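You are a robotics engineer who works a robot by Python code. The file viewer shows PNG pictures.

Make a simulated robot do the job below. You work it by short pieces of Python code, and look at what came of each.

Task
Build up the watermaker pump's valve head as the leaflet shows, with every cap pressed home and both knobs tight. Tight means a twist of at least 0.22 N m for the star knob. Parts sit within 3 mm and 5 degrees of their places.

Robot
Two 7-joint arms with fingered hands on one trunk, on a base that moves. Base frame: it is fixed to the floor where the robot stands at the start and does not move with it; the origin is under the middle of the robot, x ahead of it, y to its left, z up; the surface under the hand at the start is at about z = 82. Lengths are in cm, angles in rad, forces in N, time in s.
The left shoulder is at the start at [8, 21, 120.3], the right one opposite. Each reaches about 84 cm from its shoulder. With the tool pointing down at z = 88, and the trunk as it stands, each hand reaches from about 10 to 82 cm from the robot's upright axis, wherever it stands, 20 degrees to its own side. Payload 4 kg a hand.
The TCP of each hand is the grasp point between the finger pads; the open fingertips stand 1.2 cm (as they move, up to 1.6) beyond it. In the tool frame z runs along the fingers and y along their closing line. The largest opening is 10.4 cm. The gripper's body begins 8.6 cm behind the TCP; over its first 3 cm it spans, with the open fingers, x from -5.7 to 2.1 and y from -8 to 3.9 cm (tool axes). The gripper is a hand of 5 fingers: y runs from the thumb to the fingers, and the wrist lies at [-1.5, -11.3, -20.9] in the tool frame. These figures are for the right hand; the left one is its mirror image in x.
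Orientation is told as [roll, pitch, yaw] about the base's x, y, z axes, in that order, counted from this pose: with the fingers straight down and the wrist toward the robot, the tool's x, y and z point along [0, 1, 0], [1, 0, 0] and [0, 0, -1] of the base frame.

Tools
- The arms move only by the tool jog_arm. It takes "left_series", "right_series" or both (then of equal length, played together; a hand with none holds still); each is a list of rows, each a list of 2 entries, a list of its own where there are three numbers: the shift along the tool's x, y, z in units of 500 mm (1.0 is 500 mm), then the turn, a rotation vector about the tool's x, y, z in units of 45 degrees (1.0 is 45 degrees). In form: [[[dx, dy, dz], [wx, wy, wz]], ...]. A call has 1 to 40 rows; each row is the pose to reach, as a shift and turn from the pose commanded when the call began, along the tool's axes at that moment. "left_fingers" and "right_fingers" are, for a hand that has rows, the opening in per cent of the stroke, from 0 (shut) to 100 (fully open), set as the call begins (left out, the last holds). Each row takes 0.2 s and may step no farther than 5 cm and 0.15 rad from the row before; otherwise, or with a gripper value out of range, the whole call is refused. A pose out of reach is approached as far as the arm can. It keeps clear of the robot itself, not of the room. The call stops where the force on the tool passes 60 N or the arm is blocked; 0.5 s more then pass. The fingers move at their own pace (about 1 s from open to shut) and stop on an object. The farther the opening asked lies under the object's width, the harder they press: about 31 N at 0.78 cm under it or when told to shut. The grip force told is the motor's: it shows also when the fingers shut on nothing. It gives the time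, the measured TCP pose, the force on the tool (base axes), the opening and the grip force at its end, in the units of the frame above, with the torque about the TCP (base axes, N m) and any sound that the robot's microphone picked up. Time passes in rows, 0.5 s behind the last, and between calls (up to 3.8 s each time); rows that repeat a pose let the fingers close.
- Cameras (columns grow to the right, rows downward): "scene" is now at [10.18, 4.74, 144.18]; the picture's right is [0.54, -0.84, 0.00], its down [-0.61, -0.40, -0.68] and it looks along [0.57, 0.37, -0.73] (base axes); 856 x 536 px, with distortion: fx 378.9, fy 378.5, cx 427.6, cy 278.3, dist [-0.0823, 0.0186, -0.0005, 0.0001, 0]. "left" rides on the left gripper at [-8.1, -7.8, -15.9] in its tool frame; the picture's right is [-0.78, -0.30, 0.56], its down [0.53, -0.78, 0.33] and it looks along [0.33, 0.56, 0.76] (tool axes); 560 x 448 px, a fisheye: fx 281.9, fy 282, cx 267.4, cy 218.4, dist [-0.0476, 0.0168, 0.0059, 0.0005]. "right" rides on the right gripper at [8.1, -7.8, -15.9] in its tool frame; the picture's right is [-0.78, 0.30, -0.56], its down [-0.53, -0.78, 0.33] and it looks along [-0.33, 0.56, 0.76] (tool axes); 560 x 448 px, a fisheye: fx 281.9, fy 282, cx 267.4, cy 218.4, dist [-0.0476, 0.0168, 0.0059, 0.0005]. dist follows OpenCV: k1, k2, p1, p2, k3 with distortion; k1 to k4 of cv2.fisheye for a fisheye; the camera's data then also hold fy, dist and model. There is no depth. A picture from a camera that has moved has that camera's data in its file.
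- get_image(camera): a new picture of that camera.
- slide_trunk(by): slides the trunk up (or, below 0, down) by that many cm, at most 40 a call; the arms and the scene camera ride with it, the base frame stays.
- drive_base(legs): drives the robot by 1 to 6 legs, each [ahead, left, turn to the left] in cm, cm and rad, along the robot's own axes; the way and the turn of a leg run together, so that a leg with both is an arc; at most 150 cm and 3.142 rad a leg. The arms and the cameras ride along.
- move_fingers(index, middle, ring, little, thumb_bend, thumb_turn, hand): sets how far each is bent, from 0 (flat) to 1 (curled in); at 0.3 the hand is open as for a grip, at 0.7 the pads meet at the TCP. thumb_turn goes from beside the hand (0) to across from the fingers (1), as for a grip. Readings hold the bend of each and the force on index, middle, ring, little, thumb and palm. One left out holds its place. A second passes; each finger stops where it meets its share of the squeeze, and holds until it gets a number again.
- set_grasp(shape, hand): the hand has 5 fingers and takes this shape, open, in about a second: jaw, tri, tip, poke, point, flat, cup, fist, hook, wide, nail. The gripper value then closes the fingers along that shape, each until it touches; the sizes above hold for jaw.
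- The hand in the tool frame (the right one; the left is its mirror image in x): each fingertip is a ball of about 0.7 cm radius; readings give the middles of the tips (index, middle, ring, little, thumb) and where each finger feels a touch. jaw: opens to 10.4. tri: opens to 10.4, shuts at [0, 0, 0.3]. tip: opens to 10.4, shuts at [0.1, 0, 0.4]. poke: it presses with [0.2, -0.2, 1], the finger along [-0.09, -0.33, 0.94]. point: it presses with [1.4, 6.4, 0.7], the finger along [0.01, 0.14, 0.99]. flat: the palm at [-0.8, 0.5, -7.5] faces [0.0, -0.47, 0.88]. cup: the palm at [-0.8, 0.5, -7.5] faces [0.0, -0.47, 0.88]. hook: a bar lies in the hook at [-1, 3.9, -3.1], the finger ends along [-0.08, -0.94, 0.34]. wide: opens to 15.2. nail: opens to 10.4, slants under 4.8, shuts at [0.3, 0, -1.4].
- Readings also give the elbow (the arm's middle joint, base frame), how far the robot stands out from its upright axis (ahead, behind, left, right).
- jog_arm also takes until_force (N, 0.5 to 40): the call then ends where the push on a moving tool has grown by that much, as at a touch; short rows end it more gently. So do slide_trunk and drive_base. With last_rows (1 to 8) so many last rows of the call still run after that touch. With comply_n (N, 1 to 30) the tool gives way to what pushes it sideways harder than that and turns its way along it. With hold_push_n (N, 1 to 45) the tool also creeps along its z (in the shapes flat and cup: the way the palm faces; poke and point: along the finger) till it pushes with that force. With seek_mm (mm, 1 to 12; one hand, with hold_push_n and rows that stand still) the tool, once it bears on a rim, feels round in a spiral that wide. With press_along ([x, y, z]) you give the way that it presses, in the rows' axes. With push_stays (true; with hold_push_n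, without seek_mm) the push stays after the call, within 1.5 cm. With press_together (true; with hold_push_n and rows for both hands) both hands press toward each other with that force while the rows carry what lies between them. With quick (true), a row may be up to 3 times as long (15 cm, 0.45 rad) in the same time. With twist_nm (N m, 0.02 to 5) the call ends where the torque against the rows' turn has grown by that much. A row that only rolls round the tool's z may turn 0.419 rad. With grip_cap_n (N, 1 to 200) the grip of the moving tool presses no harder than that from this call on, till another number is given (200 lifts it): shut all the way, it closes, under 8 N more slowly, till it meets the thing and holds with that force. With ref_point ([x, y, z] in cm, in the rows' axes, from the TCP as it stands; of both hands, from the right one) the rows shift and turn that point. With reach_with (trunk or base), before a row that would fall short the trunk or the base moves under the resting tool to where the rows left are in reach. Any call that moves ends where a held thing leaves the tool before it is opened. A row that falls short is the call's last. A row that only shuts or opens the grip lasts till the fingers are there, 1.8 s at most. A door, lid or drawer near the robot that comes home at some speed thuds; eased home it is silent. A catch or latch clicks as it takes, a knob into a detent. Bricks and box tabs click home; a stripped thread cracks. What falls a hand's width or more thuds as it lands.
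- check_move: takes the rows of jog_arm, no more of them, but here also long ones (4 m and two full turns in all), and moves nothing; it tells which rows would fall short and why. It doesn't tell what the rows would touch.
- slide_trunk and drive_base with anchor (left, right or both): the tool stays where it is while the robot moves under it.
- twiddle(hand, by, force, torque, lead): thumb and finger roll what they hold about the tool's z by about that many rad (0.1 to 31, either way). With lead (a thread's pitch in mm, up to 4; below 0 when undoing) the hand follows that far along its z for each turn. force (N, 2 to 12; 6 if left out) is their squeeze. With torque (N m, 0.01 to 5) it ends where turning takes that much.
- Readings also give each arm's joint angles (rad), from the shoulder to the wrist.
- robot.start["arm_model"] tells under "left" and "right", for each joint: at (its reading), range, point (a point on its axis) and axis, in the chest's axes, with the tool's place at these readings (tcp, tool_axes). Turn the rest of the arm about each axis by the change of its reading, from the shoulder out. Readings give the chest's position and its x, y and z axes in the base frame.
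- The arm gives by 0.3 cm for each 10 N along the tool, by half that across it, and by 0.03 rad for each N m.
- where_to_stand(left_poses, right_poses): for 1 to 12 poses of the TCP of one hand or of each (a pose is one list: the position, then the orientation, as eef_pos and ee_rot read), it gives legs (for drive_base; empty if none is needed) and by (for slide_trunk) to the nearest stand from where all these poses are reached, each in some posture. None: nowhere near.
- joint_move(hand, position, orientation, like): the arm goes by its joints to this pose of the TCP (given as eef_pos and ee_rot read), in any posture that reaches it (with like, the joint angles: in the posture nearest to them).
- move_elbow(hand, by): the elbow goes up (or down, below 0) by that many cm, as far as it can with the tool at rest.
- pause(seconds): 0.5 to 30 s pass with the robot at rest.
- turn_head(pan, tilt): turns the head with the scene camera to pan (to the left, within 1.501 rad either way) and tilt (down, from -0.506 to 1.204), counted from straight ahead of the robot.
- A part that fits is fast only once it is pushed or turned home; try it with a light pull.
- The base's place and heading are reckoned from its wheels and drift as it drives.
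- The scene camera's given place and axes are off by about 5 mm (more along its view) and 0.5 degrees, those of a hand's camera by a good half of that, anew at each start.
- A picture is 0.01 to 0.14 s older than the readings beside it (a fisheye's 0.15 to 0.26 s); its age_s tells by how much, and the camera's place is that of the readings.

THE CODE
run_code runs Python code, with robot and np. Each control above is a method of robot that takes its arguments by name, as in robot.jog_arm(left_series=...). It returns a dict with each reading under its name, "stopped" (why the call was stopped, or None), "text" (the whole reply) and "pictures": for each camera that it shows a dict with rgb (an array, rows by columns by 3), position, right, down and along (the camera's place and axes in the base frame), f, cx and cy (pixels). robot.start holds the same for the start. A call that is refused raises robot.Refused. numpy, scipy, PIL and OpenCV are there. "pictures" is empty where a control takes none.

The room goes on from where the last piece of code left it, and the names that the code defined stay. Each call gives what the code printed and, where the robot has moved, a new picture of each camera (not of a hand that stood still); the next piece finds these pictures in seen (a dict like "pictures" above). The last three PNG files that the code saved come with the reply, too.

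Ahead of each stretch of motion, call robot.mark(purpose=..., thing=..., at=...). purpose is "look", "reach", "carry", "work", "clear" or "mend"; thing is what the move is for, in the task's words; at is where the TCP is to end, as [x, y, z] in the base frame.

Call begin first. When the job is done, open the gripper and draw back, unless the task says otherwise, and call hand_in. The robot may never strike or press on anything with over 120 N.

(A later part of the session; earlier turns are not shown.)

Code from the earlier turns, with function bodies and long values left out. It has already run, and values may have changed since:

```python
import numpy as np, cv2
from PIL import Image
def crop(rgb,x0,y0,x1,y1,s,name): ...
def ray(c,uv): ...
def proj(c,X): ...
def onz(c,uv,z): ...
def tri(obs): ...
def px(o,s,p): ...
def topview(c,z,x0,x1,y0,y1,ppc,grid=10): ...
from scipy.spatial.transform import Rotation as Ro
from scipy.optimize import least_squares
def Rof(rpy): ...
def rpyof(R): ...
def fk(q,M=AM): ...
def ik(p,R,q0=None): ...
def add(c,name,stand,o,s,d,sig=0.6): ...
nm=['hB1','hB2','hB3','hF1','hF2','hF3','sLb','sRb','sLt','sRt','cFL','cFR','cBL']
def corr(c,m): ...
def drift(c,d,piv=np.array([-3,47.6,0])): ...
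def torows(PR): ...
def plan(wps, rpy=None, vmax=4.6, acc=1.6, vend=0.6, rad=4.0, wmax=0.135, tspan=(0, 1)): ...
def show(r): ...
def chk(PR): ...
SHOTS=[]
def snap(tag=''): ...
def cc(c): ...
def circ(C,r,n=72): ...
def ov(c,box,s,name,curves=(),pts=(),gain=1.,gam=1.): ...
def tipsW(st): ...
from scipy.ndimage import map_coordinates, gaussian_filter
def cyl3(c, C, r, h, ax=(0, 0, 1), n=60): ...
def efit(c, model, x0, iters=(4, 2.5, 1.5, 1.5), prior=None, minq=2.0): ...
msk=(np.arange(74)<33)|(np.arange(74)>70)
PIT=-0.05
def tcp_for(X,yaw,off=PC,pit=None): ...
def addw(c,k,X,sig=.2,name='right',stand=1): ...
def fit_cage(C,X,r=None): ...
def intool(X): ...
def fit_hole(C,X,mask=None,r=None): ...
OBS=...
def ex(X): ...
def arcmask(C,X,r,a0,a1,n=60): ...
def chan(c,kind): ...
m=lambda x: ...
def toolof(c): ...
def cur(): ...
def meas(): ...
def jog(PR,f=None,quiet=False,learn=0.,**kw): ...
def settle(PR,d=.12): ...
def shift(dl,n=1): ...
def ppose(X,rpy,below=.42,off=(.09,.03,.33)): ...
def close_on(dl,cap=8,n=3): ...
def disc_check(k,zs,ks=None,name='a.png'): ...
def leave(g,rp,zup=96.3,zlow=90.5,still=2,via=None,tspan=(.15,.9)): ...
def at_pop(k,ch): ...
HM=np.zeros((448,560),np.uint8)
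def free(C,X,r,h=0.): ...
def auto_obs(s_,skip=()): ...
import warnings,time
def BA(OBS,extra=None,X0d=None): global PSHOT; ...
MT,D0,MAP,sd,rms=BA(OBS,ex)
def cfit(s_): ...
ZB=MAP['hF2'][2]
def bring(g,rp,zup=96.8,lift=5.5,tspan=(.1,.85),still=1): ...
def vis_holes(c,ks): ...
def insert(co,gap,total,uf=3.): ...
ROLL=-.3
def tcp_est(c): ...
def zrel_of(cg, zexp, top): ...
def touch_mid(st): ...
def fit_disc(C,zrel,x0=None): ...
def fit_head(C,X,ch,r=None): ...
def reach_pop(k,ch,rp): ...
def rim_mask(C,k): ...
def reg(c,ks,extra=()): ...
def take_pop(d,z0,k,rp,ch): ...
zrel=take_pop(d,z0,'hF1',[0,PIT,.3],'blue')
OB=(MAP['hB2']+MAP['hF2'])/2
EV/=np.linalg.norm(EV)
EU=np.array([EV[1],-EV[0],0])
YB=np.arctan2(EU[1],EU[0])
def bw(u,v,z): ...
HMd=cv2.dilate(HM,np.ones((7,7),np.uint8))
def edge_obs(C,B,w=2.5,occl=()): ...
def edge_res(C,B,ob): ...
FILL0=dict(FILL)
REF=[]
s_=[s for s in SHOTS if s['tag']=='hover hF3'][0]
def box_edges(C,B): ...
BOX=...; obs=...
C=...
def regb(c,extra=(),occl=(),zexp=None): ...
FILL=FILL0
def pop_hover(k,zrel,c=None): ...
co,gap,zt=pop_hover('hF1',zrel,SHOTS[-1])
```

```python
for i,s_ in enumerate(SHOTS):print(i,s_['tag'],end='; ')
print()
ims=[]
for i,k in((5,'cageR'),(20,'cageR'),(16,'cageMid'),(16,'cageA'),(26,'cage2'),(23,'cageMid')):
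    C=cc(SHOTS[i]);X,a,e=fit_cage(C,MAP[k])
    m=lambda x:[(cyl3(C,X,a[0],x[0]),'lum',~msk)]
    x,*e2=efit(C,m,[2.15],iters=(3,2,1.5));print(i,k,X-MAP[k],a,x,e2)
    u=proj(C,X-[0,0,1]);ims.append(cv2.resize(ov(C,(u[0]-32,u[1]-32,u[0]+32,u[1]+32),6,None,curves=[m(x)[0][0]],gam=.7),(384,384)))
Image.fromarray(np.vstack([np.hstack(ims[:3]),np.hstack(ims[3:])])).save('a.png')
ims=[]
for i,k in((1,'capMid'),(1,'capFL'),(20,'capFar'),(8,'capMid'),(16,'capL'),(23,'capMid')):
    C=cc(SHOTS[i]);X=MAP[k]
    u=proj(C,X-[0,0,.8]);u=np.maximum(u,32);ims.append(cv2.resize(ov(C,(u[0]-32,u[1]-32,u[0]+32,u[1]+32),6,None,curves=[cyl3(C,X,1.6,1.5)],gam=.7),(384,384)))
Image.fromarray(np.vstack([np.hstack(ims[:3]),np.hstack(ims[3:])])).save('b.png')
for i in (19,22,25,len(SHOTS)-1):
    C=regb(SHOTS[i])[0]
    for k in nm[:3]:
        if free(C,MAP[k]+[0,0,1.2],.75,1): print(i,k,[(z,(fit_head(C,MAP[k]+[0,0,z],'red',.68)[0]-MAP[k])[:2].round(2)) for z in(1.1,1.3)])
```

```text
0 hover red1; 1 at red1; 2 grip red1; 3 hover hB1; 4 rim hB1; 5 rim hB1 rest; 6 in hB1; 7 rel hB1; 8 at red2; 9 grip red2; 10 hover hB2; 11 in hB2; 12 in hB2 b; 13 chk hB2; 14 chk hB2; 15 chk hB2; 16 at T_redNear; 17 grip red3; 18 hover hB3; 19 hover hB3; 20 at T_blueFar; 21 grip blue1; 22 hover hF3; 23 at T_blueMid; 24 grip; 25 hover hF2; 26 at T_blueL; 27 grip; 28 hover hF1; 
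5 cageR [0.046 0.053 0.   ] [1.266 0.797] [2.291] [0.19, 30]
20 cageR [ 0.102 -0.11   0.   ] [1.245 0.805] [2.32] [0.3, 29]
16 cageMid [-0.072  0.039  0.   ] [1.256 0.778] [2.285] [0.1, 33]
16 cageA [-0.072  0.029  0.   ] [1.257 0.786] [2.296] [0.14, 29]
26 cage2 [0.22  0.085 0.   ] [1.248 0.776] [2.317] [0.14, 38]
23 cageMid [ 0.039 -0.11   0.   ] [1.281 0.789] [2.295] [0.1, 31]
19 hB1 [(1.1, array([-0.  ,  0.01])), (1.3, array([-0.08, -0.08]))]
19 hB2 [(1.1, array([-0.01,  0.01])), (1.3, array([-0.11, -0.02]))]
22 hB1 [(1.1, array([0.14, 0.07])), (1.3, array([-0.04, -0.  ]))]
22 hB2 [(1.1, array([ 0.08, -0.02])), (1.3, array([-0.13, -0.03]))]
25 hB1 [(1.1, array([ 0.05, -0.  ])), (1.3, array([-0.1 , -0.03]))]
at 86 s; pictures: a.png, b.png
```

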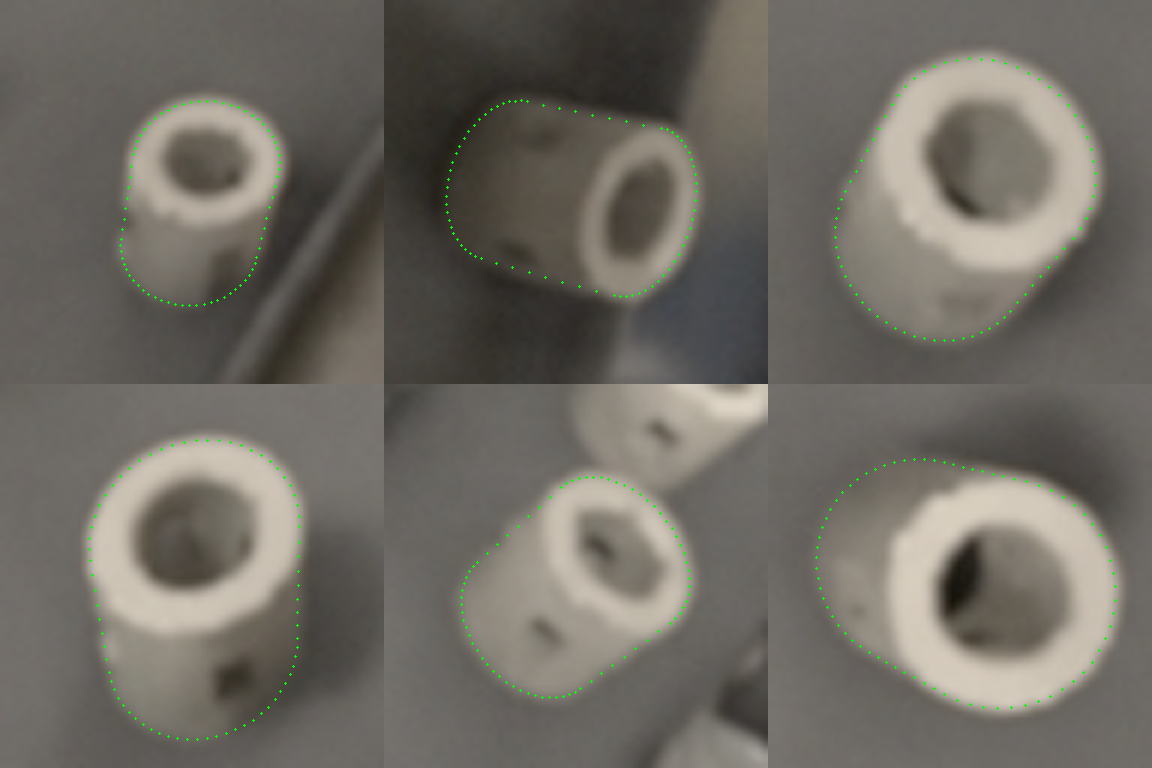

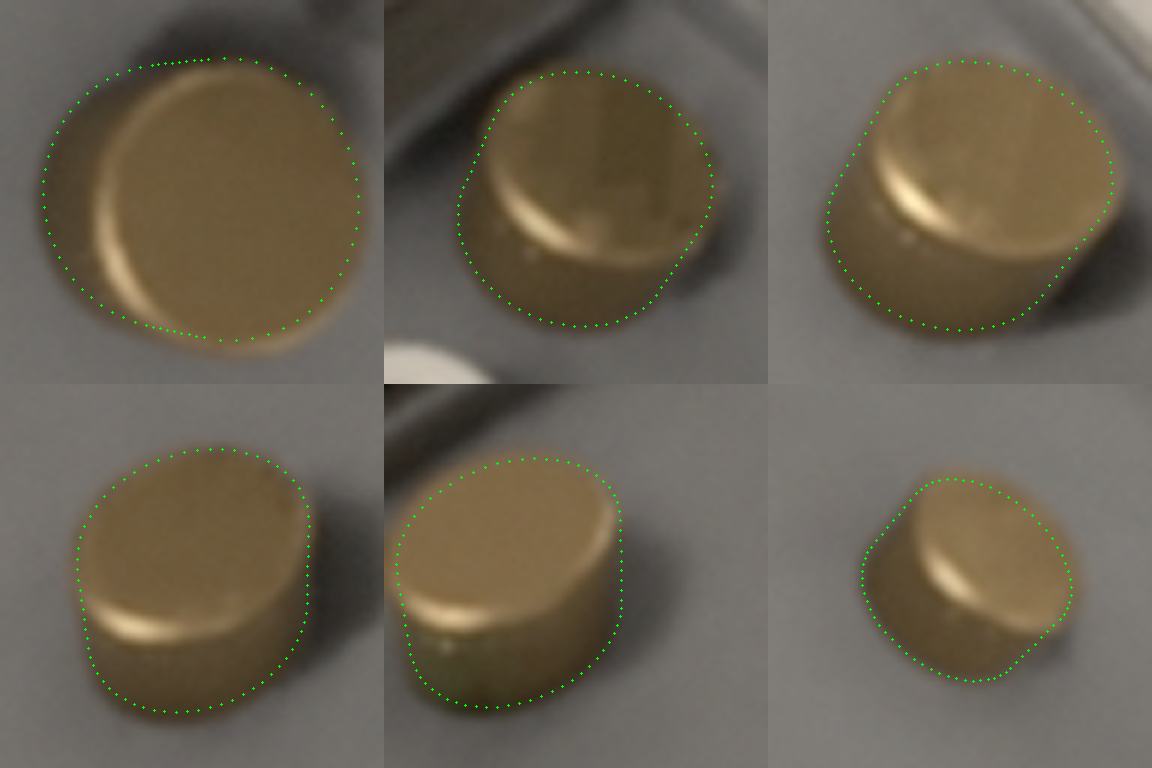

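```python
FILL['hF1']='pop';ZC=MAP['cageR'][2]
def seen_mask(C,P,extra=0):
    uv=np.clip(np.round(proj(C,P)).astype(int),0,[559,447]);return HMF[uv[:,1],uv[:,0]]==0
def fit_ring(C,X,outer=True):
    # top ring of a cage between the fingers: inner circle, and the outer circle's far right and near left arcs
    X=np.array(X,float)
    m=lambda x:[(circ([x[0],x[1],X[2]],x[2],60),'dark',None)]
    x,*e=efit(C,m,[X[0],X[1],.79],iters=(4,2.5,1.5));return np.array([x[0],x[1],X[2]]),x[2],e
def reach_cage(k,rp,f=35,**kw):
    g=ppose(MAP[k],rp,below=.45,off=(.05,0,.35))+[0,0,.08]
    robot.mark(purpose='reach',thing='cage',at=list(g))
    PR=leave(g,rp,**kw);PR=PR+[PR[-1]]*2;t=robot.check_move(right_series=torows(PR))['text']
    assert 'every row is in reach' in t,t
    jog(PR,f=f,learn=.15);return at_cage(k,rp)
def at_cage(k,rp):
    c=snap('at '+k);C=cc(c);now=tcp_est(c);C['position']=C['position']+now-toolof(c)[0]
    X,a,e=fit_ring(C,MAP[k]);print(X,a,e,MAP[k])
    ov(C,(200,215,310,325),6,'a.png',curves=[circ(X,a),cyl3(C,X,1.265,2.3)],gam=.7)
    d=ppose(X,rp,below=.45,off=(.04,-.03,.35))-now;print('move',d);return d,now[2]+d[2]
rp=[ROLL,PIT,.45]
d,z0=reach_cage('cageR',rp)
```

```text
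err [0.065 0.174 0.11 ] [ 0.004 -0.001 -0.002]
t 90.7 stop None p [65.24, 46.57, 84.65] rot [-0.297, -0.053, 0.448] F [0.6, 0.2, 0.4] T [-0.02, 0.02, 0.02] w 3.69 g 0.0
  tips [0.08, 2.49, 0.38] [-0.02, -2.64, 0.25] ff [0.0, 0.1, 0.0, 0.0, 0.0, 0.1] q [-0.065, 0.489, 0.387, 1.449, -0.244, -1.152, -0.367] elb [24.35, 40.71, 92.96] chest [-2.61, 47.97, 120.48]
  > left_mean force: [0.2, -0.15, 0.23]
  > right_mean force: [0.34, 0.33, 0.38]
  > right joints allow a turn about the tool's z of: [2.269, -2.094]
[65.222 46.157 84.561] 0.7787897425970569 [0.31, 60] [65.215 46.354 84.561]
move [ 0.037 -0.314 -0.251]
at 91 s; pictures: scene, right, a.png
```

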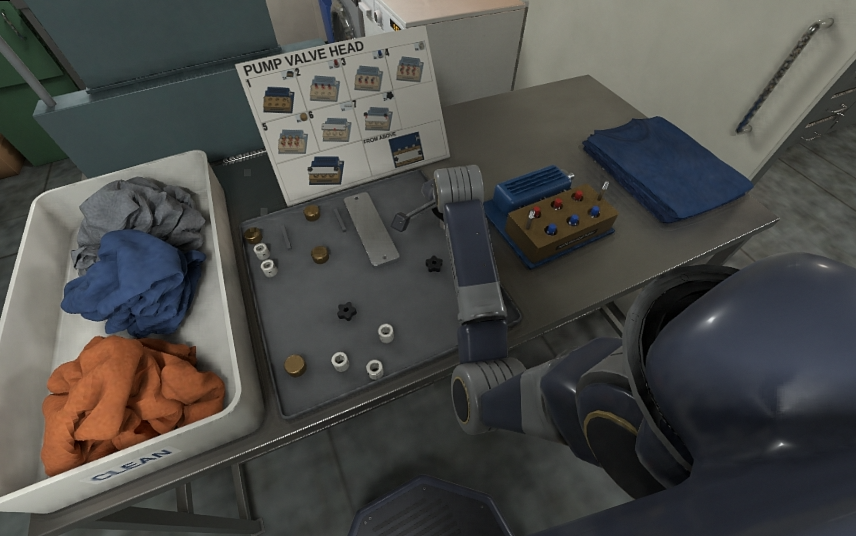

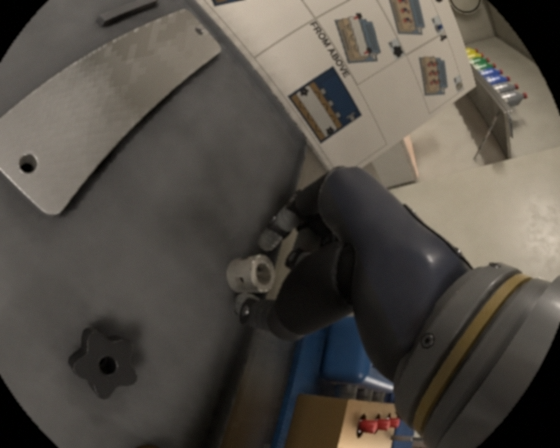

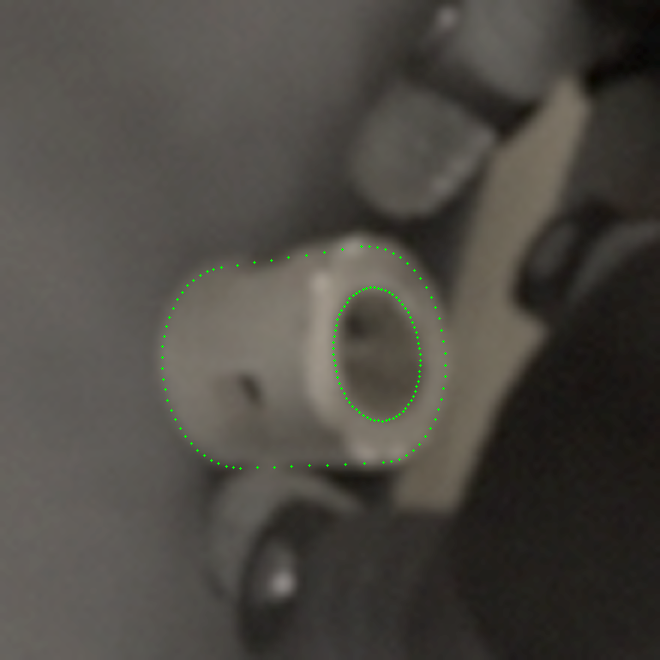

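```python
allT=('T_redFarL','T_redFar','T_redNear','T_blueFar')
H6=tuple(nm[:6])
for i,sk in((19,allT+('hB1','hB2','hB3')),(21,allT+H6),(22,allT+('hB1','hB2','hB3','hF3')),(23,allT+H6),(25,allT+('T_blueMid','hB1','hB2','hB3','hF3','hF2')),(26,allT+H6+('T_blueMid',)),(28,allT+H6+('T_blueMid','T_blueL'))):
    print(i,auto_obs(SHOTS[i],sk),end='; ')
addw(SHOTS[29],'cageR',fit_ring(cc(SHOTS[29]),MAP['cageR'])[0],.25)
for i,k in((20,'T_blueFar'),(23,'T_blueMid'),(26,'T_blueL')):
    addw(SHOTS[i],k,fit_head(cc(SHOTS[i]),MAP[k],'blue')[0],.45)
X,a,e=fit_cage(cc(SHOTS[20]),MAP['cageR']);addw(SHOTS[20],'cageR',X,.2)
# plate holes and knob holes as sharp marks
def fit_spot(C,X,r0):
    m=lambda x:[(circ([x[0],x[1],X[2]],x[2],40),'dark',None)]
    x,*e=efit(C,m,[X[0],X[1],r0],iters=(3,2,1.5),minq=.3);return np.array([x[0],x[1],X[2]]),x[2],e
ims=[]
for i in (8,9,20,21,29,28,16):
    C=cc(SHOTS[i])
    for k in('phole','phole2'):
        if free(C,MAP[k],.5) and np.linalg.norm(MAP[k]-C['position'])<31:
            X,a,e=fit_spot(C,MAP[k],.42);print(i,k,X-MAP[k],round(a,3),e)
            u=proj(C,X);u=np.maximum(u,16);ims.append(cv2.resize(ov(C,(u[0]-16,u[1]-16,u[0]+16,u[1]+16),6,None,curves=[circ(X,a,24)],gam=.7),(192,192)))
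ims+=[ims[0]*0]*(-len(ims)%5)
Image.fromarray(np.vstack([np.hstack(ims[i:i+5]) for i in range(0,len(ims),5)])).save('a.png')
t0=time.time();MT2,D2,MAP2,sd,rms=BA(OBS,ex);print(time.time()-t0,MT2,D2,rms,sd[1])
for k in nm[:10]+['cageR','cage1','cageMid','T_blueL','capMid']:print(k,MAP2[k],MAP2[k]-MAP[k])
for i in (20,21,22,29):print(i,PSHOT[id(SHOTS[i])]*[1,1,1,1000,1000,1000])
```

```text
19 4; 21 1; 22 2; 23 4; 25 2; 26 2; 28 1; 8 phole [-0.05   0.025  0.   ] 0.467 [0.12, 40]
8 phole2 [-0.149 -0.067  0.   ] 0.44 [0.1, 40]
9 phole [-0.083 -0.037  0.   ] 0.476 [0.09, 40]
9 phole2 [-0.095 -0.041  0.   ] 0.432 [0.1, 40]
20 phole [0.097 0.005 0.   ] 0.481 [0.19, 40]
20 phole2 [-0.034 -0.037  0.   ] 0.432 [0.1, 40]
21 phole [-0.009 -0.075  0.   ] 0.481 [0.18, 40]
21 phole2 [-0.106 -0.159  0.   ] 0.434 [0.08, 40]
29 phole [-0.057 -0.133  0.   ] 0.483 [0.17, 40]
29 phole2 [-0.015 -0.146  0.   ] 0.443 [0.09, 40]
16.182029247283936 {'scene': array([ 0.259, -0.482,  0.419, -0.005, -0.001, -0.003]), 'right': array([ 0.253, -0.004, -0.088, -0.001,  0.001,  0.002]), 'left': array([ 0.128, -0.075, -0.358,  0.   ,  0.   ,  0.001])} [-0.014  0.215  0.011] 0.44817718016190977 [0.128 0.094 0.135 0.001 0.002 0.001]
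hB1 [63.457 28.337 88.281] [-0.041 -0.014  0.229]
hB2 [66.066 23.387 88.281] [-0.051 -0.011  0.229]
hB3 [68.676 18.438 88.282] [-0.062 -0.007  0.229]
hF1 [58.848 25.904 88.281] [-0.039 -0.007  0.229]
hF2 [61.456 20.957 88.282] [-0.05  -0.002  0.229]
hF3 [64.066 16.006 88.282] [-0.06  -0.     0.229]
sLb [59.398 30.445 88.263] [-0.034 -0.01   0.228]
sRb [68.121 13.884 88.298] [-0.068 -0.003  0.229]
sLt [59.398 30.44  92.85 ] [-0.034 -0.011  0.229]
sRt [68.115 13.881 92.848] [-0.068 -0.003  0.229]
cageR [65.163 46.302 84.84 ] [-0.052 -0.051  0.279]
cage1 [56.135 84.097 84.84 ] [ 0.003 -0.045  0.282]
cageMid [38.131 56.984 84.844] [-0.006 -0.039  0.284]
T_blueL [46.224 75.579 85.595] [ 0.01  -0.02   0.253]
capMid [55.711 71.928 84.193] [-0.    -0.028  0.264]
20 [-0.013  0.028 -0.067 -0.603 -0.101 -0.052]
21 [ 0.004 -0.051  0.036  0.594  0.018 -0.041]
22 [ 0.008  0.022 -0.041 -0.009  0.04  -0.338]
29 [-0.033 -0.136  0.012  0.616 -0.27   0.063]
at 91 s; pictures: a.png
```

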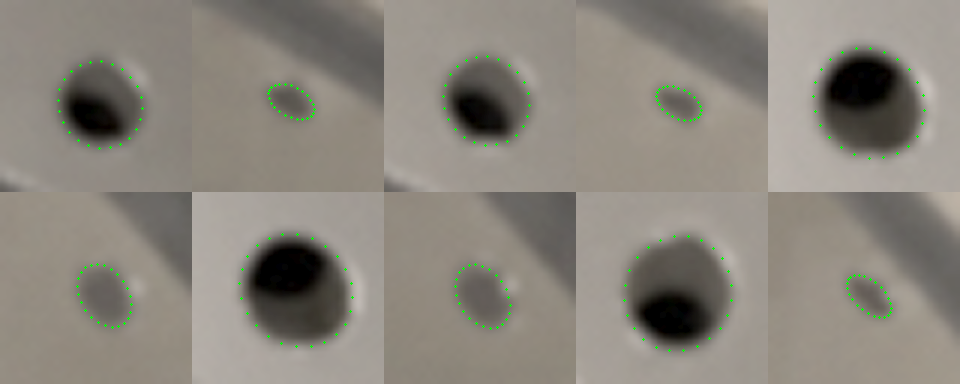

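```python
MT,D0,MAP=MT2,D2,MAP2
for i in (8,9,20,21,29):
    C=cc(SHOTS[i])
    for k in('phole','phole2'):
        X,a,e=fit_spot(C,MAP[k],.46);addw(SHOTS[i],k,X,.2)
EXTRA={'T_redFarL':(np.array([60.635,75.28]),.08)}
MT,D0,MAP,sd,rms=BA(OBS,ex);print(MT['right'],sd[1],rms)
for k in nm[:10]+['cageR','cage1','cageMid','T_blueL','capMid','phole','phole2']:print(k,MAP[k],end='; ')
def refit_box():
    global OB,EV,EU,YB,ZB,ZC,BOX,FILL
    OB=(MAP['hB2']+MAP['hF2'])/2;EV=MAP['hB1']-MAP['hB3'];EV[2]=0;EV/=np.linalg.norm(EV);EU=np.array([EV[1],-EV[0],0]);YB=np.arctan2(EU[1],EU[0])
    BOX[5]+=OB[2]-ZB;ZB=OB[2];ZC=MAP['cageR'][2];F0=FILL;FILL={}
    REF=[reg(SHOTS[i],nm[3:6])[0] for i in(3,5,7,10,14,19)]+[reg(SHOTS[22],nm[3:5])[0]];FILL=F0
    for w in (3,2):
        obs=[edge_obs(C,BOX,w) for C in REF]
        s=least_squares(lambda B:np.r_[np.concatenate([edge_res(C,B,o) for C,o in zip(REF,obs)]),(B[4]-83)/.5,(B[5]-ZB)/.3],BOX,loss='cauchy',f_scale=.3);BOX=s.x
    print('\n',BOX,np.median(abs(s.fun)),OB,YB)
    for C,o in zip(REF,obs):print([(int(ok.sum()),round(float(np.median(np.sum((proj(C,X)-p)*n,1)[ok])),2) if ok.any() else None) for (X,_),(p,n,ok) in zip(box_edges(C,BOX)[0],o)])
refit_box()
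d,z0=at_cage('cageR',rp)
```

```text
[ 0.217 -0.    -0.025 -0.002  0.     0.002] [0.115 0.086 0.124 0.001 0.001 0.001] 0.4654385521445254
hB1 [63.466 28.348 88.211]; hB2 [66.075 23.398 88.211]; hB3 [68.684 18.45  88.211]; hF1 [58.858 25.915 88.211]; hF2 [61.466 20.968 88.211]; hF3 [64.076 16.018 88.211]; sLb [59.407 30.456 88.193]; sRb [68.131 13.896 88.227]; sLt [59.407 30.451 92.783]; sRt [68.125 13.893 92.78 ]; cageR [65.165 46.309 84.777]; cage1 [56.136 84.107 84.774]; cageMid [38.137 56.999 84.778]; T_blueL [46.229 75.591 85.519]; capMid [55.715 71.941 84.118]; phole [55.074 58.692 83.6  ]; phole2 [72.078 66.565 83.608]; 
 [ -5.184   5.194 -10.656  10.566  83.     88.158] 0.10855132491679503 [63.77  22.183 88.211] 0.4851908003281284
[(40, 0.1), (9, 0.11), (9, -0.01), (22, -0.0)]
[(40, -0.0), (8, 0.06), (5, 0.09), (22, -0.1)]
[(40, 0.05), (7, 0.11), (2, -0.01), (22, -0.25)]
[(40, -0.0), (14, 0.11), (10, -0.26), (22, 0.15)]
[(40, -0.0), (13, 0.21), (10, -0.06), (22, 0.2)]
[(39, -0.6), (18, -0.19), (8, 0.13), (15, -0.09)]
[(33, -0.01), (14, -0.49), (0, None), (15, -0.2)]
[65.126 46.258 84.777] 0.7528260964907542 [0.21, 56] [65.165 46.309 84.777]
move [-0.058 -0.213 -0.035]
at 91 s; pictures: a.png
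```

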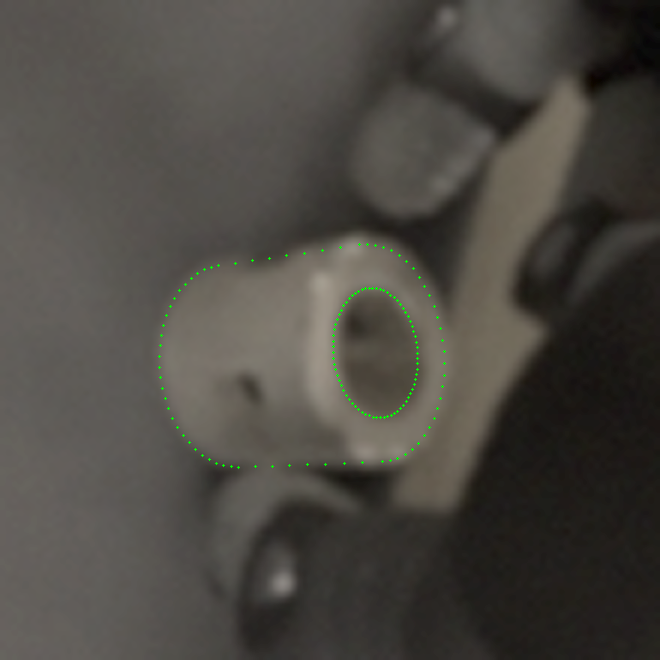

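```python
r=close_on(np.array([-.04,-.19,0.]),cap=6)
cg=snap('grip cageR');zrel,zg=zrel_of(cg,z0+.035,ZC)
def tool_true(C):
    p,R=toolof(C);return p-np.stack([C['right'],C['down'],C['along']],1)@MT['right'][:3],R
def fit_held_cage(C,zrel,name=None):
    p,R=tool_true(C);X=p+R@touch_mid(C['st']);X[2]=C['position'][2]-zrel
    def outl(x): return cyl3(C,[x[0],x[1],X[2]],1.265,2.3,ax=[x[2],x[3],1])
    uv=proj(C,outl([X[0],X[1],0,0]));tw=proj(C,p+R@C['st']['right_fingertips'][4]);iw=proj(C,p+R@C['st']['right_fingertips'][0])
    mk=(np.linalg.norm(uv-tw-[-3,2],axis=1)>17)&(np.linalg.norm(uv-iw,axis=1)>12)
    m=lambda x:[(circ([x[0],x[1],X[2]],.785,60)-np.outer((circ([0,0,0],.785,60)[:,:2]@x[2:4]),[0,0,1]),'dark',None),(outl(x),'B',mk)]
    x,*e=efit(C,m,[X[0],X[1],0,0],iters=(4,2.5,1.5,1.5),prior=lambda x:x[2:4]/.05*.3)
    top=np.array([x[0],x[1],X[2]]);bot=top-2.3*np.array([x[2],x[3],1])
    if name: ov(C,(205,235,295,315),9,name,curves=[m(x)[0][0],outl(x)[mk]],gam=.7)
    return top,bot,e
top,bot,e=fit_held_cage(cc(cg),zrel,'a.png');print(top,bot,e,toolof(cg)[0])
```

```text
err [0.072 0.097 0.075] [ 0.002 -0.002 -0.002]
t 91.8 stop None p [65.24, 46.39, 84.67] rot [-0.299, -0.053, 0.448] F [-0.3, 0.8, -0.4] T [0.01, -0.02, 0.04] w 2.08 g 6.0
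  tips [0.06, 1.74, 0.39] [-0.04, -1.91, 0.26] ff [2.0, 0.0, 0.1, 0.0, 1.9, 0.1] q [-0.061, 0.487, 0.387, 1.452, -0.241, -1.154, -0.372] elb [24.35, 40.71, 92.96] chest [-2.61, 47.98, 120.48]
  > left_mean force: [0.16, -0.2, -0.12]
  > right_mean force: [-0.17, 0.09, -0.2]
  > right_touch: [[0.07, 1.16, 0.38], -, -, -, [-0.04, -1.28, 0.32]]
  > right joints allow a turn about the tool's z of: [2.269, -2.094]
tcp z [84.63 84.67 84.71]
[65.09  46.252 84.738] [65.102 46.232 82.438] [0.21, 104] [65.128 46.278 84.632]
at 92 s; pictures: scene, right, a.png
```

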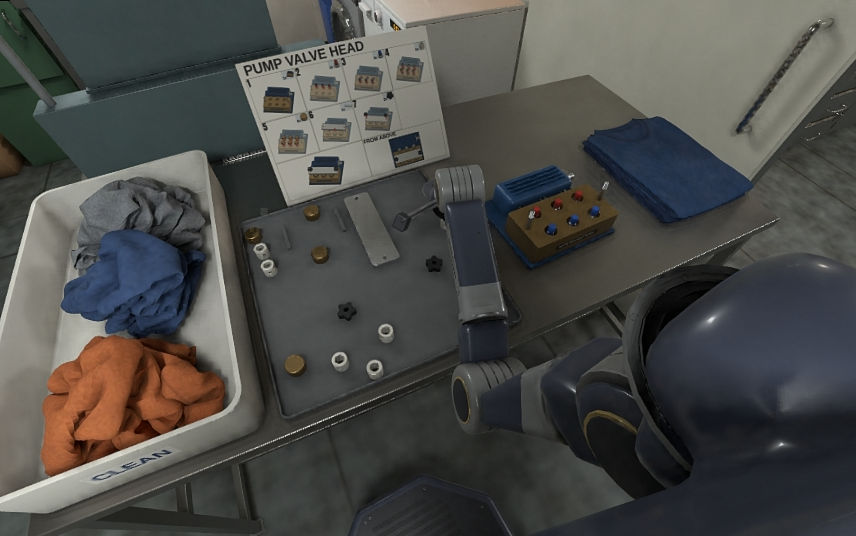

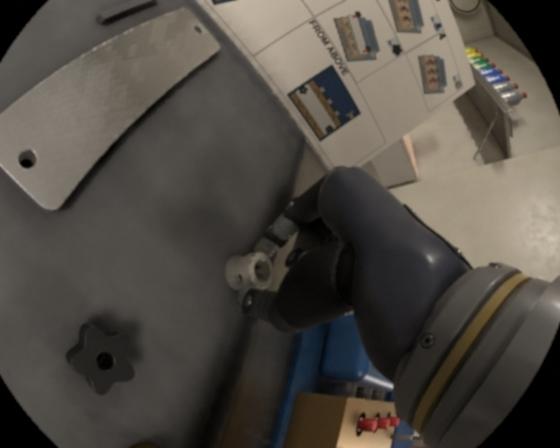

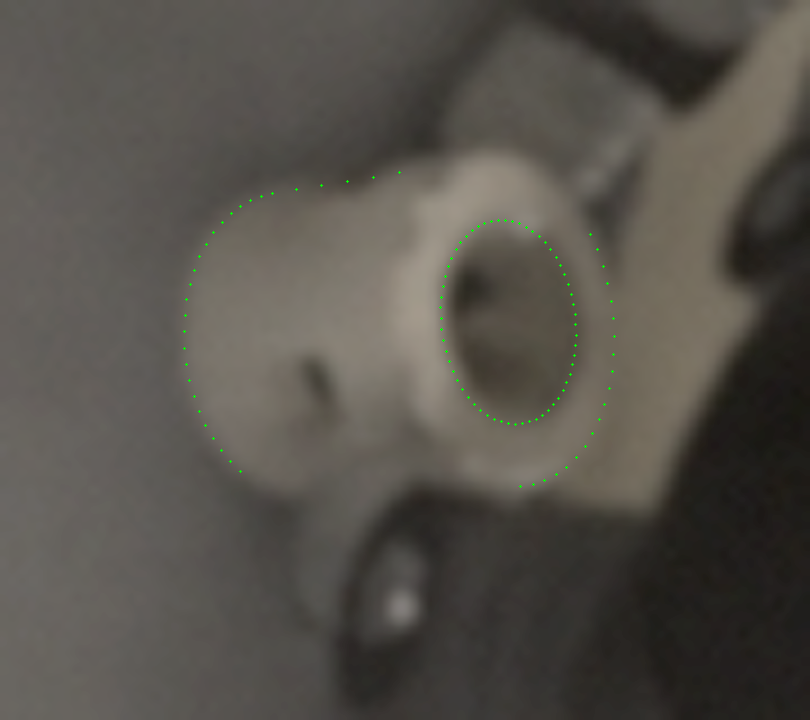

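```python
ZF=ZC-2.3;ZP=ZB+1.17
def carry_cage(k,rp,bot,cg,zg):
    off=(bot-toolof(cg)[0])[:2];assert np.linalg.norm(off)<.45
    g=np.r_[MAP[k][:2]-off,zg+ZP-ZF+.5]
    robot.mark(purpose='carry',thing='cage',at=[g[0],g[1],89.7])
    PR=bring(g,rp,still=2);t=robot.check_move(right_series=torows(PR))['text'];assert 'every row is in reach' in t,t
    jog(PR,learn=.15)
def cage_hover(k,zrel,c=None):
    c=c or snap('cage over '+k);C,x,e=regb(c);zt=(toolof(c)[0]+x)[2];print(x,e,'tcp',toolof(c)[0]+x)
    top,bot,e=fit_held_cage(C,zrel);co=(MAP[k]-bot)[:2];print('top',top,'bot',bot,e,'corr',co,'tilt',(top-bot)[:2],'gap',bot[2]-ZP)
    H,a,e=fit_hole(C,MAP[k],arcmask(C,MAP[k],1.33,140,250),1.333);print('own',H-MAP[k],e)
    ov(C,(190,235,295,315),8,'a.png',curves=[circ(top,.785),cyl3(C,top,1.265,2.3,ax=top-bot),circ(MAP[k],1.335),circ(MAP[k]+[0,0,1.17],.7,36)],gam=.6)
    return co,(top-bot)[:2],bot[2]-ZP,zt
carry_cage('hF3',rp,bot,cg,zg)
co,tilt,gap,zt=cage_hover('hF3',zrel)
```

```text
err [ 0.078 -0.014  0.005] [ 0.004 -0.001 -0.002]
t 95.1 stop None p [64.18, 16.05, 92.08] rot [-0.297, -0.053, 0.448] F [0.4, -0.1, 0.5] T [0.01, -0.01, -0.01] w 1.91 g 6.9
  tips [0.05, 1.59, 0.4] [-0.04, -1.91, 0.26] ff [5.3, 0.0, 0.1, 0.0, 5.3, 0.0] q [0.574, 0.714, 0.623, 1.477, 0.105, -1.515, -1.192] elb [32.98, 33.47, 96.75] chest [-2.54, 47.82, 120.3]
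  > left_mean force: [0.23, 0.32, -0.02]
  > right_mean force: [-0.07, 0.83, -0.34]
  > right_touch: [[0.04, 1.21, 0.36], -, -, -, [-0.01, -1.33, 0.36]]
  > right joints allow a turn about the tool's z of: [3.665, -2.269]
[-0.094 -0.     0.004] ([34, 14, 0, 15], array([ 0.1,  0.6, -1. ]), 0.08) tcp [64.132 16.073 92.066]
top [64.001 16.052 92.222] bot [63.994 16.043 89.922] [0.19, 106] corr [ 0.082 -0.024] tilt [0.008 0.009] gap 0.5409064562779804
own [-0.028  0.004  0.   ] [0.12, 16]
at 95 s; pictures: scene, right, a.png
```

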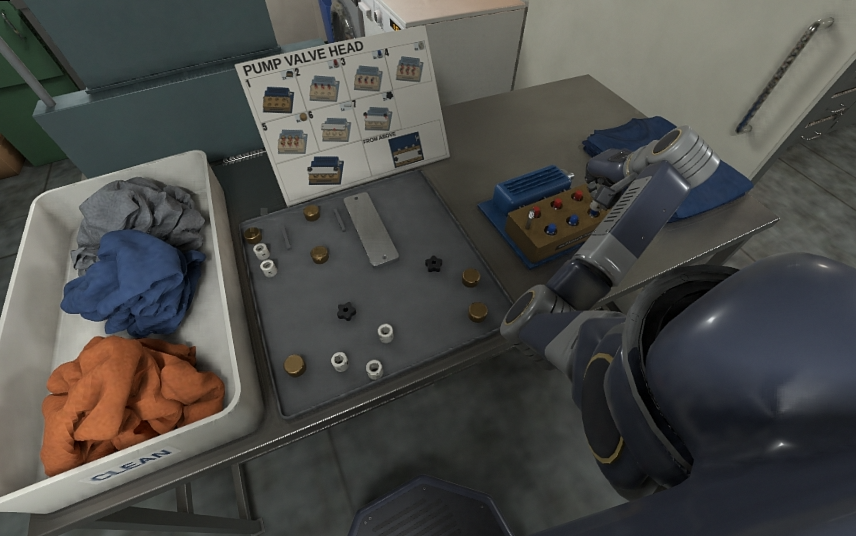

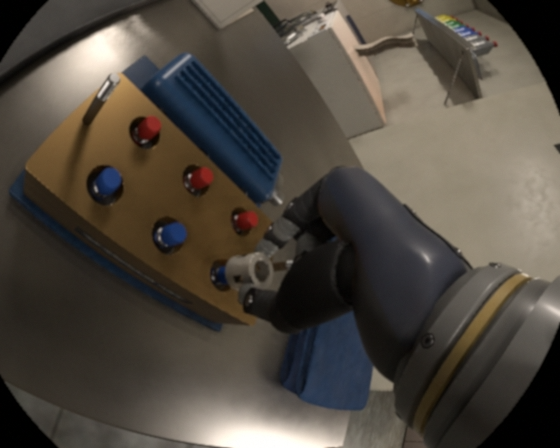

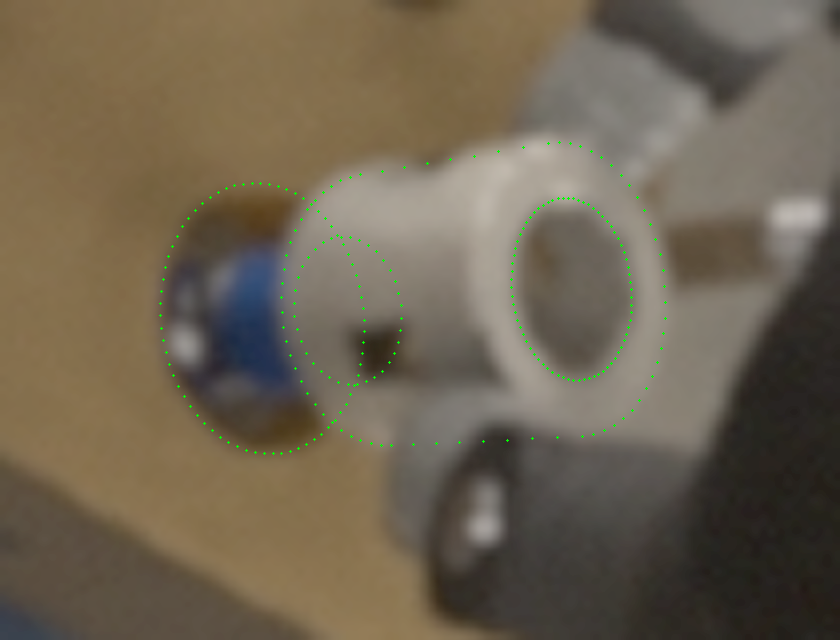

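```python
def insert_cage(co,gap,total,uf=3.):
    p,R=cur();q=p+[co[0],co[1],0]
    ds=[max(gap-.3,0)*.7,max(gap-.12,0),gap+.05,gap+.25,gap+.6,gap+.92,gap+1.1,gap+1.26,gap+1.48]
    while ds[-1]<total-1e-6: ds.append(min(ds[-1]+.35,total))
    return jog([(q+[0,0,-min(d,total)],R) for d in ds],until_force=uf)
r=insert_cage([.065,-.02],gap,zt-89.62)
```

```text
err [ 0.054  0.043 -0.082] [ 0.003 -0.001 -0.002]
t 97.7 stop None p [64.26, 16.08, 89.55] rot [-0.297, -0.053, 0.448] F [0.8, -0.3, 0.4] T [-0.02, 0.01, -0.02] w 1.89 g 5.9
  tips [0.05, 1.59, 0.4] [0.11, -1.87, 0.29] ff [5.4, 0.1, 0.0, 0.1, 5.6, 0.0] q [0.569, 0.67, 0.632, 1.45, 0.129, -1.452, -1.208] elb [31.77, 33.51, 95.81] chest [-2.55, 47.82, 120.3]
  > right_touch: [[0.12, 1.12, 0.36], -, -, -, [0.13, -1.33, 0.34]]
  > right joints allow a turn about the tool's z of: [3.665, -2.269]
at 98 s; pictures: scene, right
```

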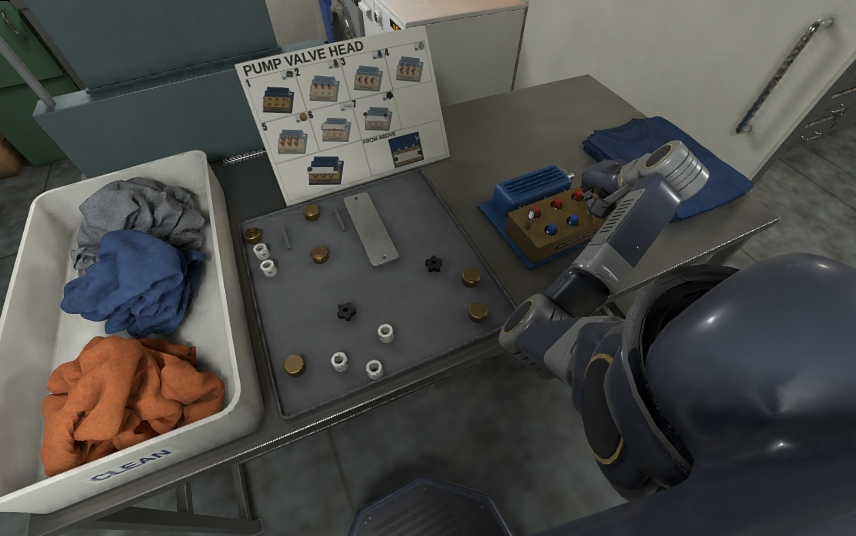

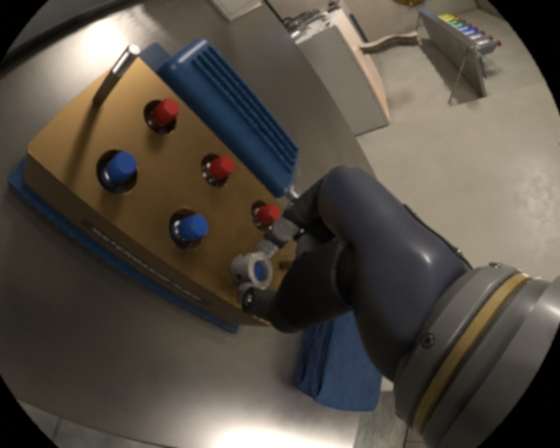

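```python
def fit_ring(C,X):
    X=np.array(X,float);p,R=tool_true(C)
    o=lambda x:cyl3(C,[x[0],x[1],X[2]],1.265,2.3)
    uv=proj(C,o(X));tw=proj(C,p+R@C['st']['right_fingertips'][4]);mk=np.linalg.norm(uv-tw-[-3,2],axis=1)>17
    m=lambda x:[(circ([x[0],x[1],X[2]],.785,60),'dark',None),(o(x),'B',mk)]
    x,*e=efit(C,m,[X[0],X[1]],iters=(4,2.5,1.5));return np.array([x[0],x[1],X[2]]),.785,e
FILL['hF3']='cage'
rp=[0,PIT,.6]
d,z0=reach_cage('cageMid',rp)
```

```text
err [-0.131 -0.078  0.173] [-0.001 -0.002  0.001]
t 103.3 stop None p [38.02, 56.87, 84.93] rot [-0.002, -0.051, 0.601] F [0.6, -0.5, -0.3] T [0.03, -0.01, -0.02] w 3.55 g 0.1
  tips [0.02, 2.56, 0.37] [-0.1, -2.59, 0.31] ff [0.0, 0.0, 0.1, 0.0, 0.0, 0.1] q [-0.48, -0.12, 0.161, 2.124, -0.14, -1.325, 0.229] elb [11.16, 28.81, 90.9] chest [-2.73, 47.94, 120.19]
  > left_mean force: [0.14, 0.11, 0.06]
  > right_mean force: [0.14, 0.18, 0.14]
  > right joints allow a turn about the tool's z of: [1.222, -1.571]
[38.107 56.884 84.778] 0.785 [0.18, 126] [38.137 56.999 84.778]
move [ 0.128 -0.047 -0.223]
at 103 s; pictures: scene, right, a.png
```

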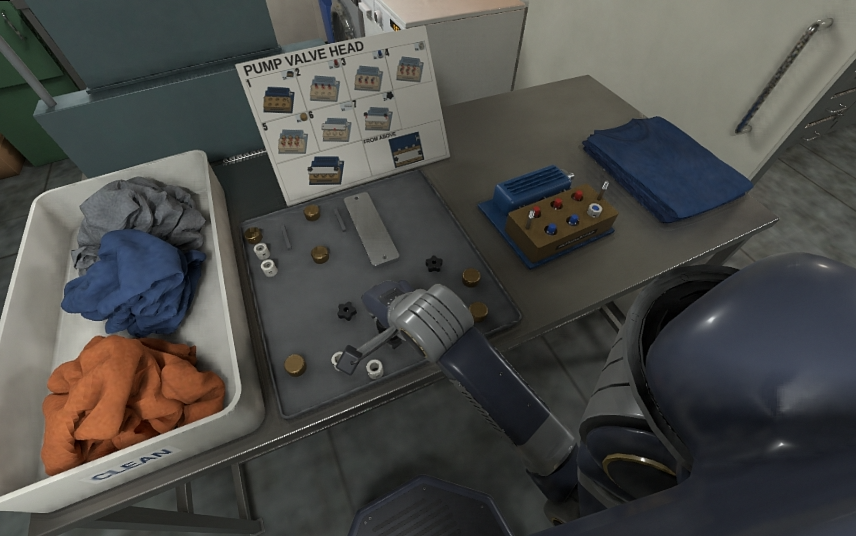

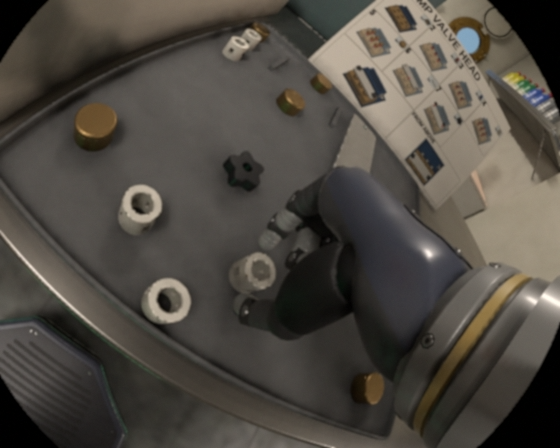

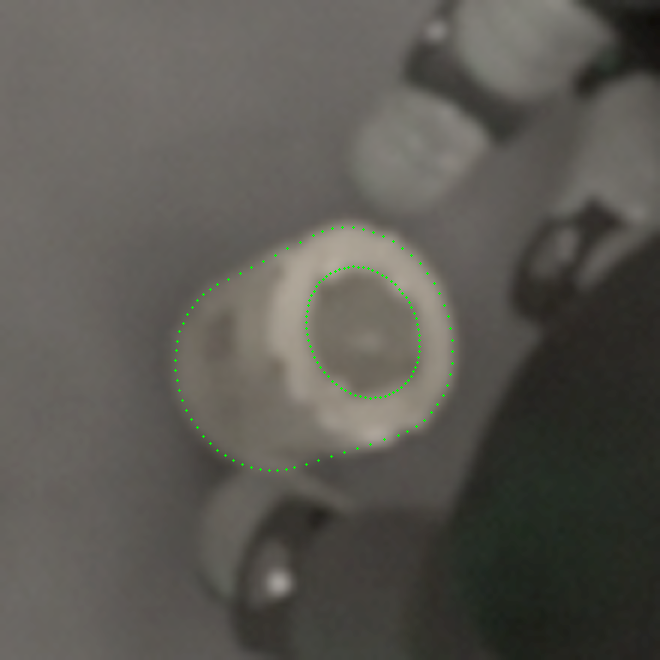

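```python
def take_cage(d,z0,k,rp):
    r=close_on(d,cap=6);cg=snap('grip cage');zrel,zg=zrel_of(cg,z0,ZC)
    top,bot,e=fit_held_cage(cc(cg),zrel,'b.png');print(top-bot,e)
    assert r['right_grasp_force']>1.5
    carry_cage(k,rp,bot,cg,zg);return zrel
zrel=take_cage(d,z0,'hB3',[0,PIT,.45])
co,tilt,gap,zt=cage_hover('hB3',zrel)
```

```text
err [-0.113  0.098  0.019] [-0.001 -0.002  0.001]
t 104.3 stop None p [38.1, 56.96, 84.64] rot [-0.002, -0.051, 0.601] F [-0.2, -1.0, 0.7] T [0.01, -0.04, -0.03] w 1.86 g 5.7
  tips [0.02, 1.41, 0.4] [0.04, -2.11, 0.31] ff [4.3, 0.0, 0.1, 0.0, 4.4, 0.0] q [-0.478, -0.126, 0.162, 2.119, -0.138, -1.314, 0.227] elb [10.97, 29.03, 90.84] chest [-2.72, 47.95, 120.19]
  > left_mean force: [0.12, 0.05, -0.07]
  > right_mean force: [0.12, 0.25, 0.23]
  > right_touch: [[-0.04, 0.88, 0.42], -, -, -, [-0.03, -1.55, 0.25]]
  > right joints allow a turn about the tool's z of: [1.222, -1.571]
tcp z [84.72 84.64 84.68]
[-0.037 -0.042  2.3  ] [0.23, 103]
err [ 0.06  -0.085 -0.185] [0.001 0.    0.002]
t 108.5 stop None p [68.83, 18.4, 91.9] rot [0.001, -0.05, 0.452] F [-0.5, -0.1, -0.7] T [0.0, -0.04, -0.01] w 1.67 g 5.9
  tips [0.03, 1.41, 0.53] [0.04, -1.97, 0.36] ff [5.9, 0.0, 0.0, 0.1, 5.9, 0.0] q [0.684, 0.942, 0.59, 1.075, 0.138, -1.567, -1.059] elb [37.72, 30.35, 101.4] chest [-2.69, 47.83, 120.36]
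  > left_mean force: [-0.42, 0.33, 0.4]
  > right_mean force: [-0.14, 0.24, 0.15]
  > right_touch: [[0.05, 1.0, 0.39], -, -, -, [0.02, -1.41, 0.25]]
  > right joints allow a turn about the tool's z of: [2.618, -0.873]
[0.068 0.012 0.051] ([40, 19, 10, 16], array([-0.2, -0.3, -0.4]), 0.11) tcp [68.809 18.575 91.975]
top [68.677 18.51  92.07 ] bot [68.684 18.523 89.77 ] [0.12, 99] corr [ 0.    -0.072] tilt [-0.007 -0.013] gap 0.38914191934999565
own [-0.022  0.024  0.   ] [0.09, 17]
at 109 s; pictures: scene, right, b.png, a.png
```

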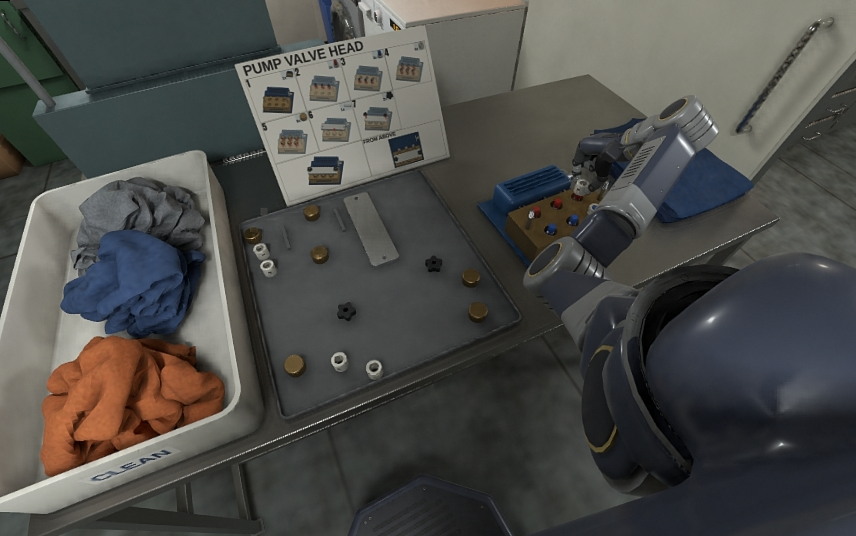

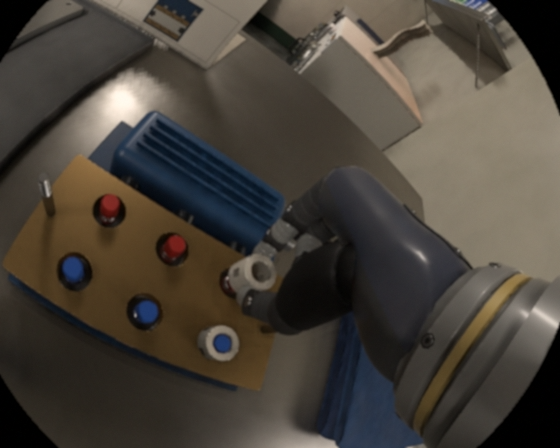

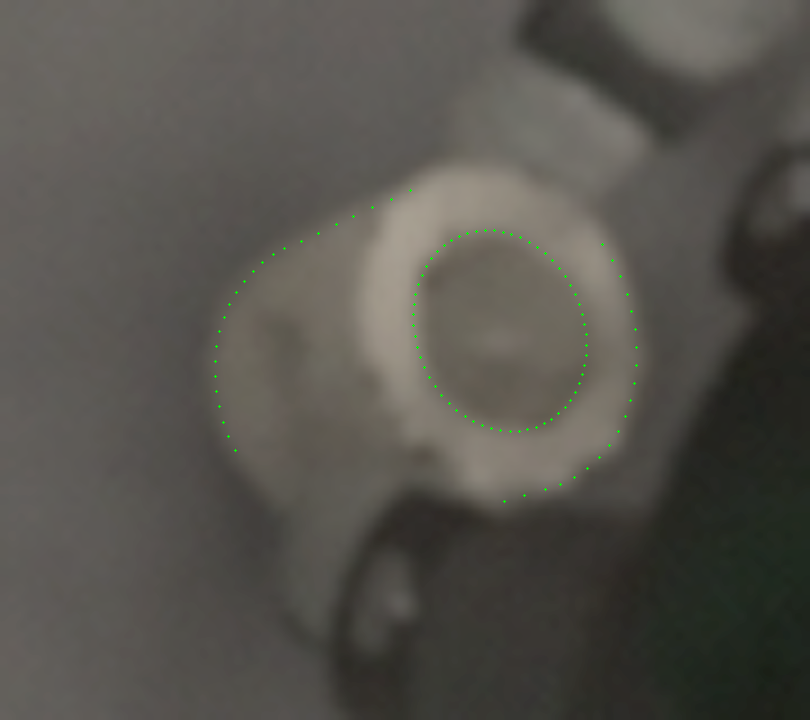

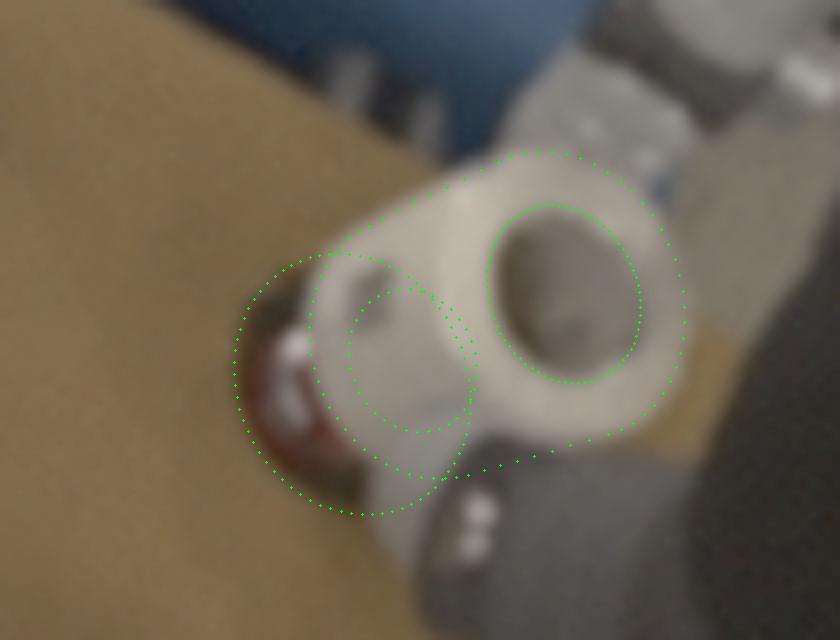

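```python
r=insert_cage([-.01,-.06],gap,zt-89.62)
C=regb(SHOTS[-1])[0]
for z in (.8,.95,1.1):
    X=MAP['hF3']+[0,0,z];m=lambda x:[(circ([x[0],x[1],X[2]],x[2],60),'lum',arcmask(C,X,1.26,270,90))]
    x,*e=efit(C,m,[X[0],X[1],1.26]);print(z,x-[X[0],X[1],0],e)
```

```text
err [0.03  0.138 0.052] [0.001 0.    0.002]
t 111.1 stop None p [68.82, 18.52, 89.69] rot [0.001, -0.05, 0.452] F [0.3, 1.3, 0.2] T [-0.04, -0.03, -0.02] w 1.67 g 5.5
  tips [0.03, 1.41, 0.53] [0.04, -1.97, 0.36] ff [5.9, 0.0, 0.1, 0.0, 5.5, 0.1] q [0.686, 0.908, 0.597, 1.049, 0.152, -1.517, -1.082] elb [37.06, 30.66, 100.77] chest [-2.68, 47.82, 120.36]
  > right_touch: [[0.05, 1.0, 0.36], -, -, -, [-0.05, -1.36, 0.33]]
  > right joints allow a turn about the tool's z of: [2.618, -0.873]
0.8 [ 0.24  -0.161  1.296] [0.1, 30]
0.95 [ 0.187 -0.112  1.286] [0.11, 30]
1.1 [ 0.131 -0.062  1.277] [0.12, 30]
at 111 s; pictures: scene, right
```

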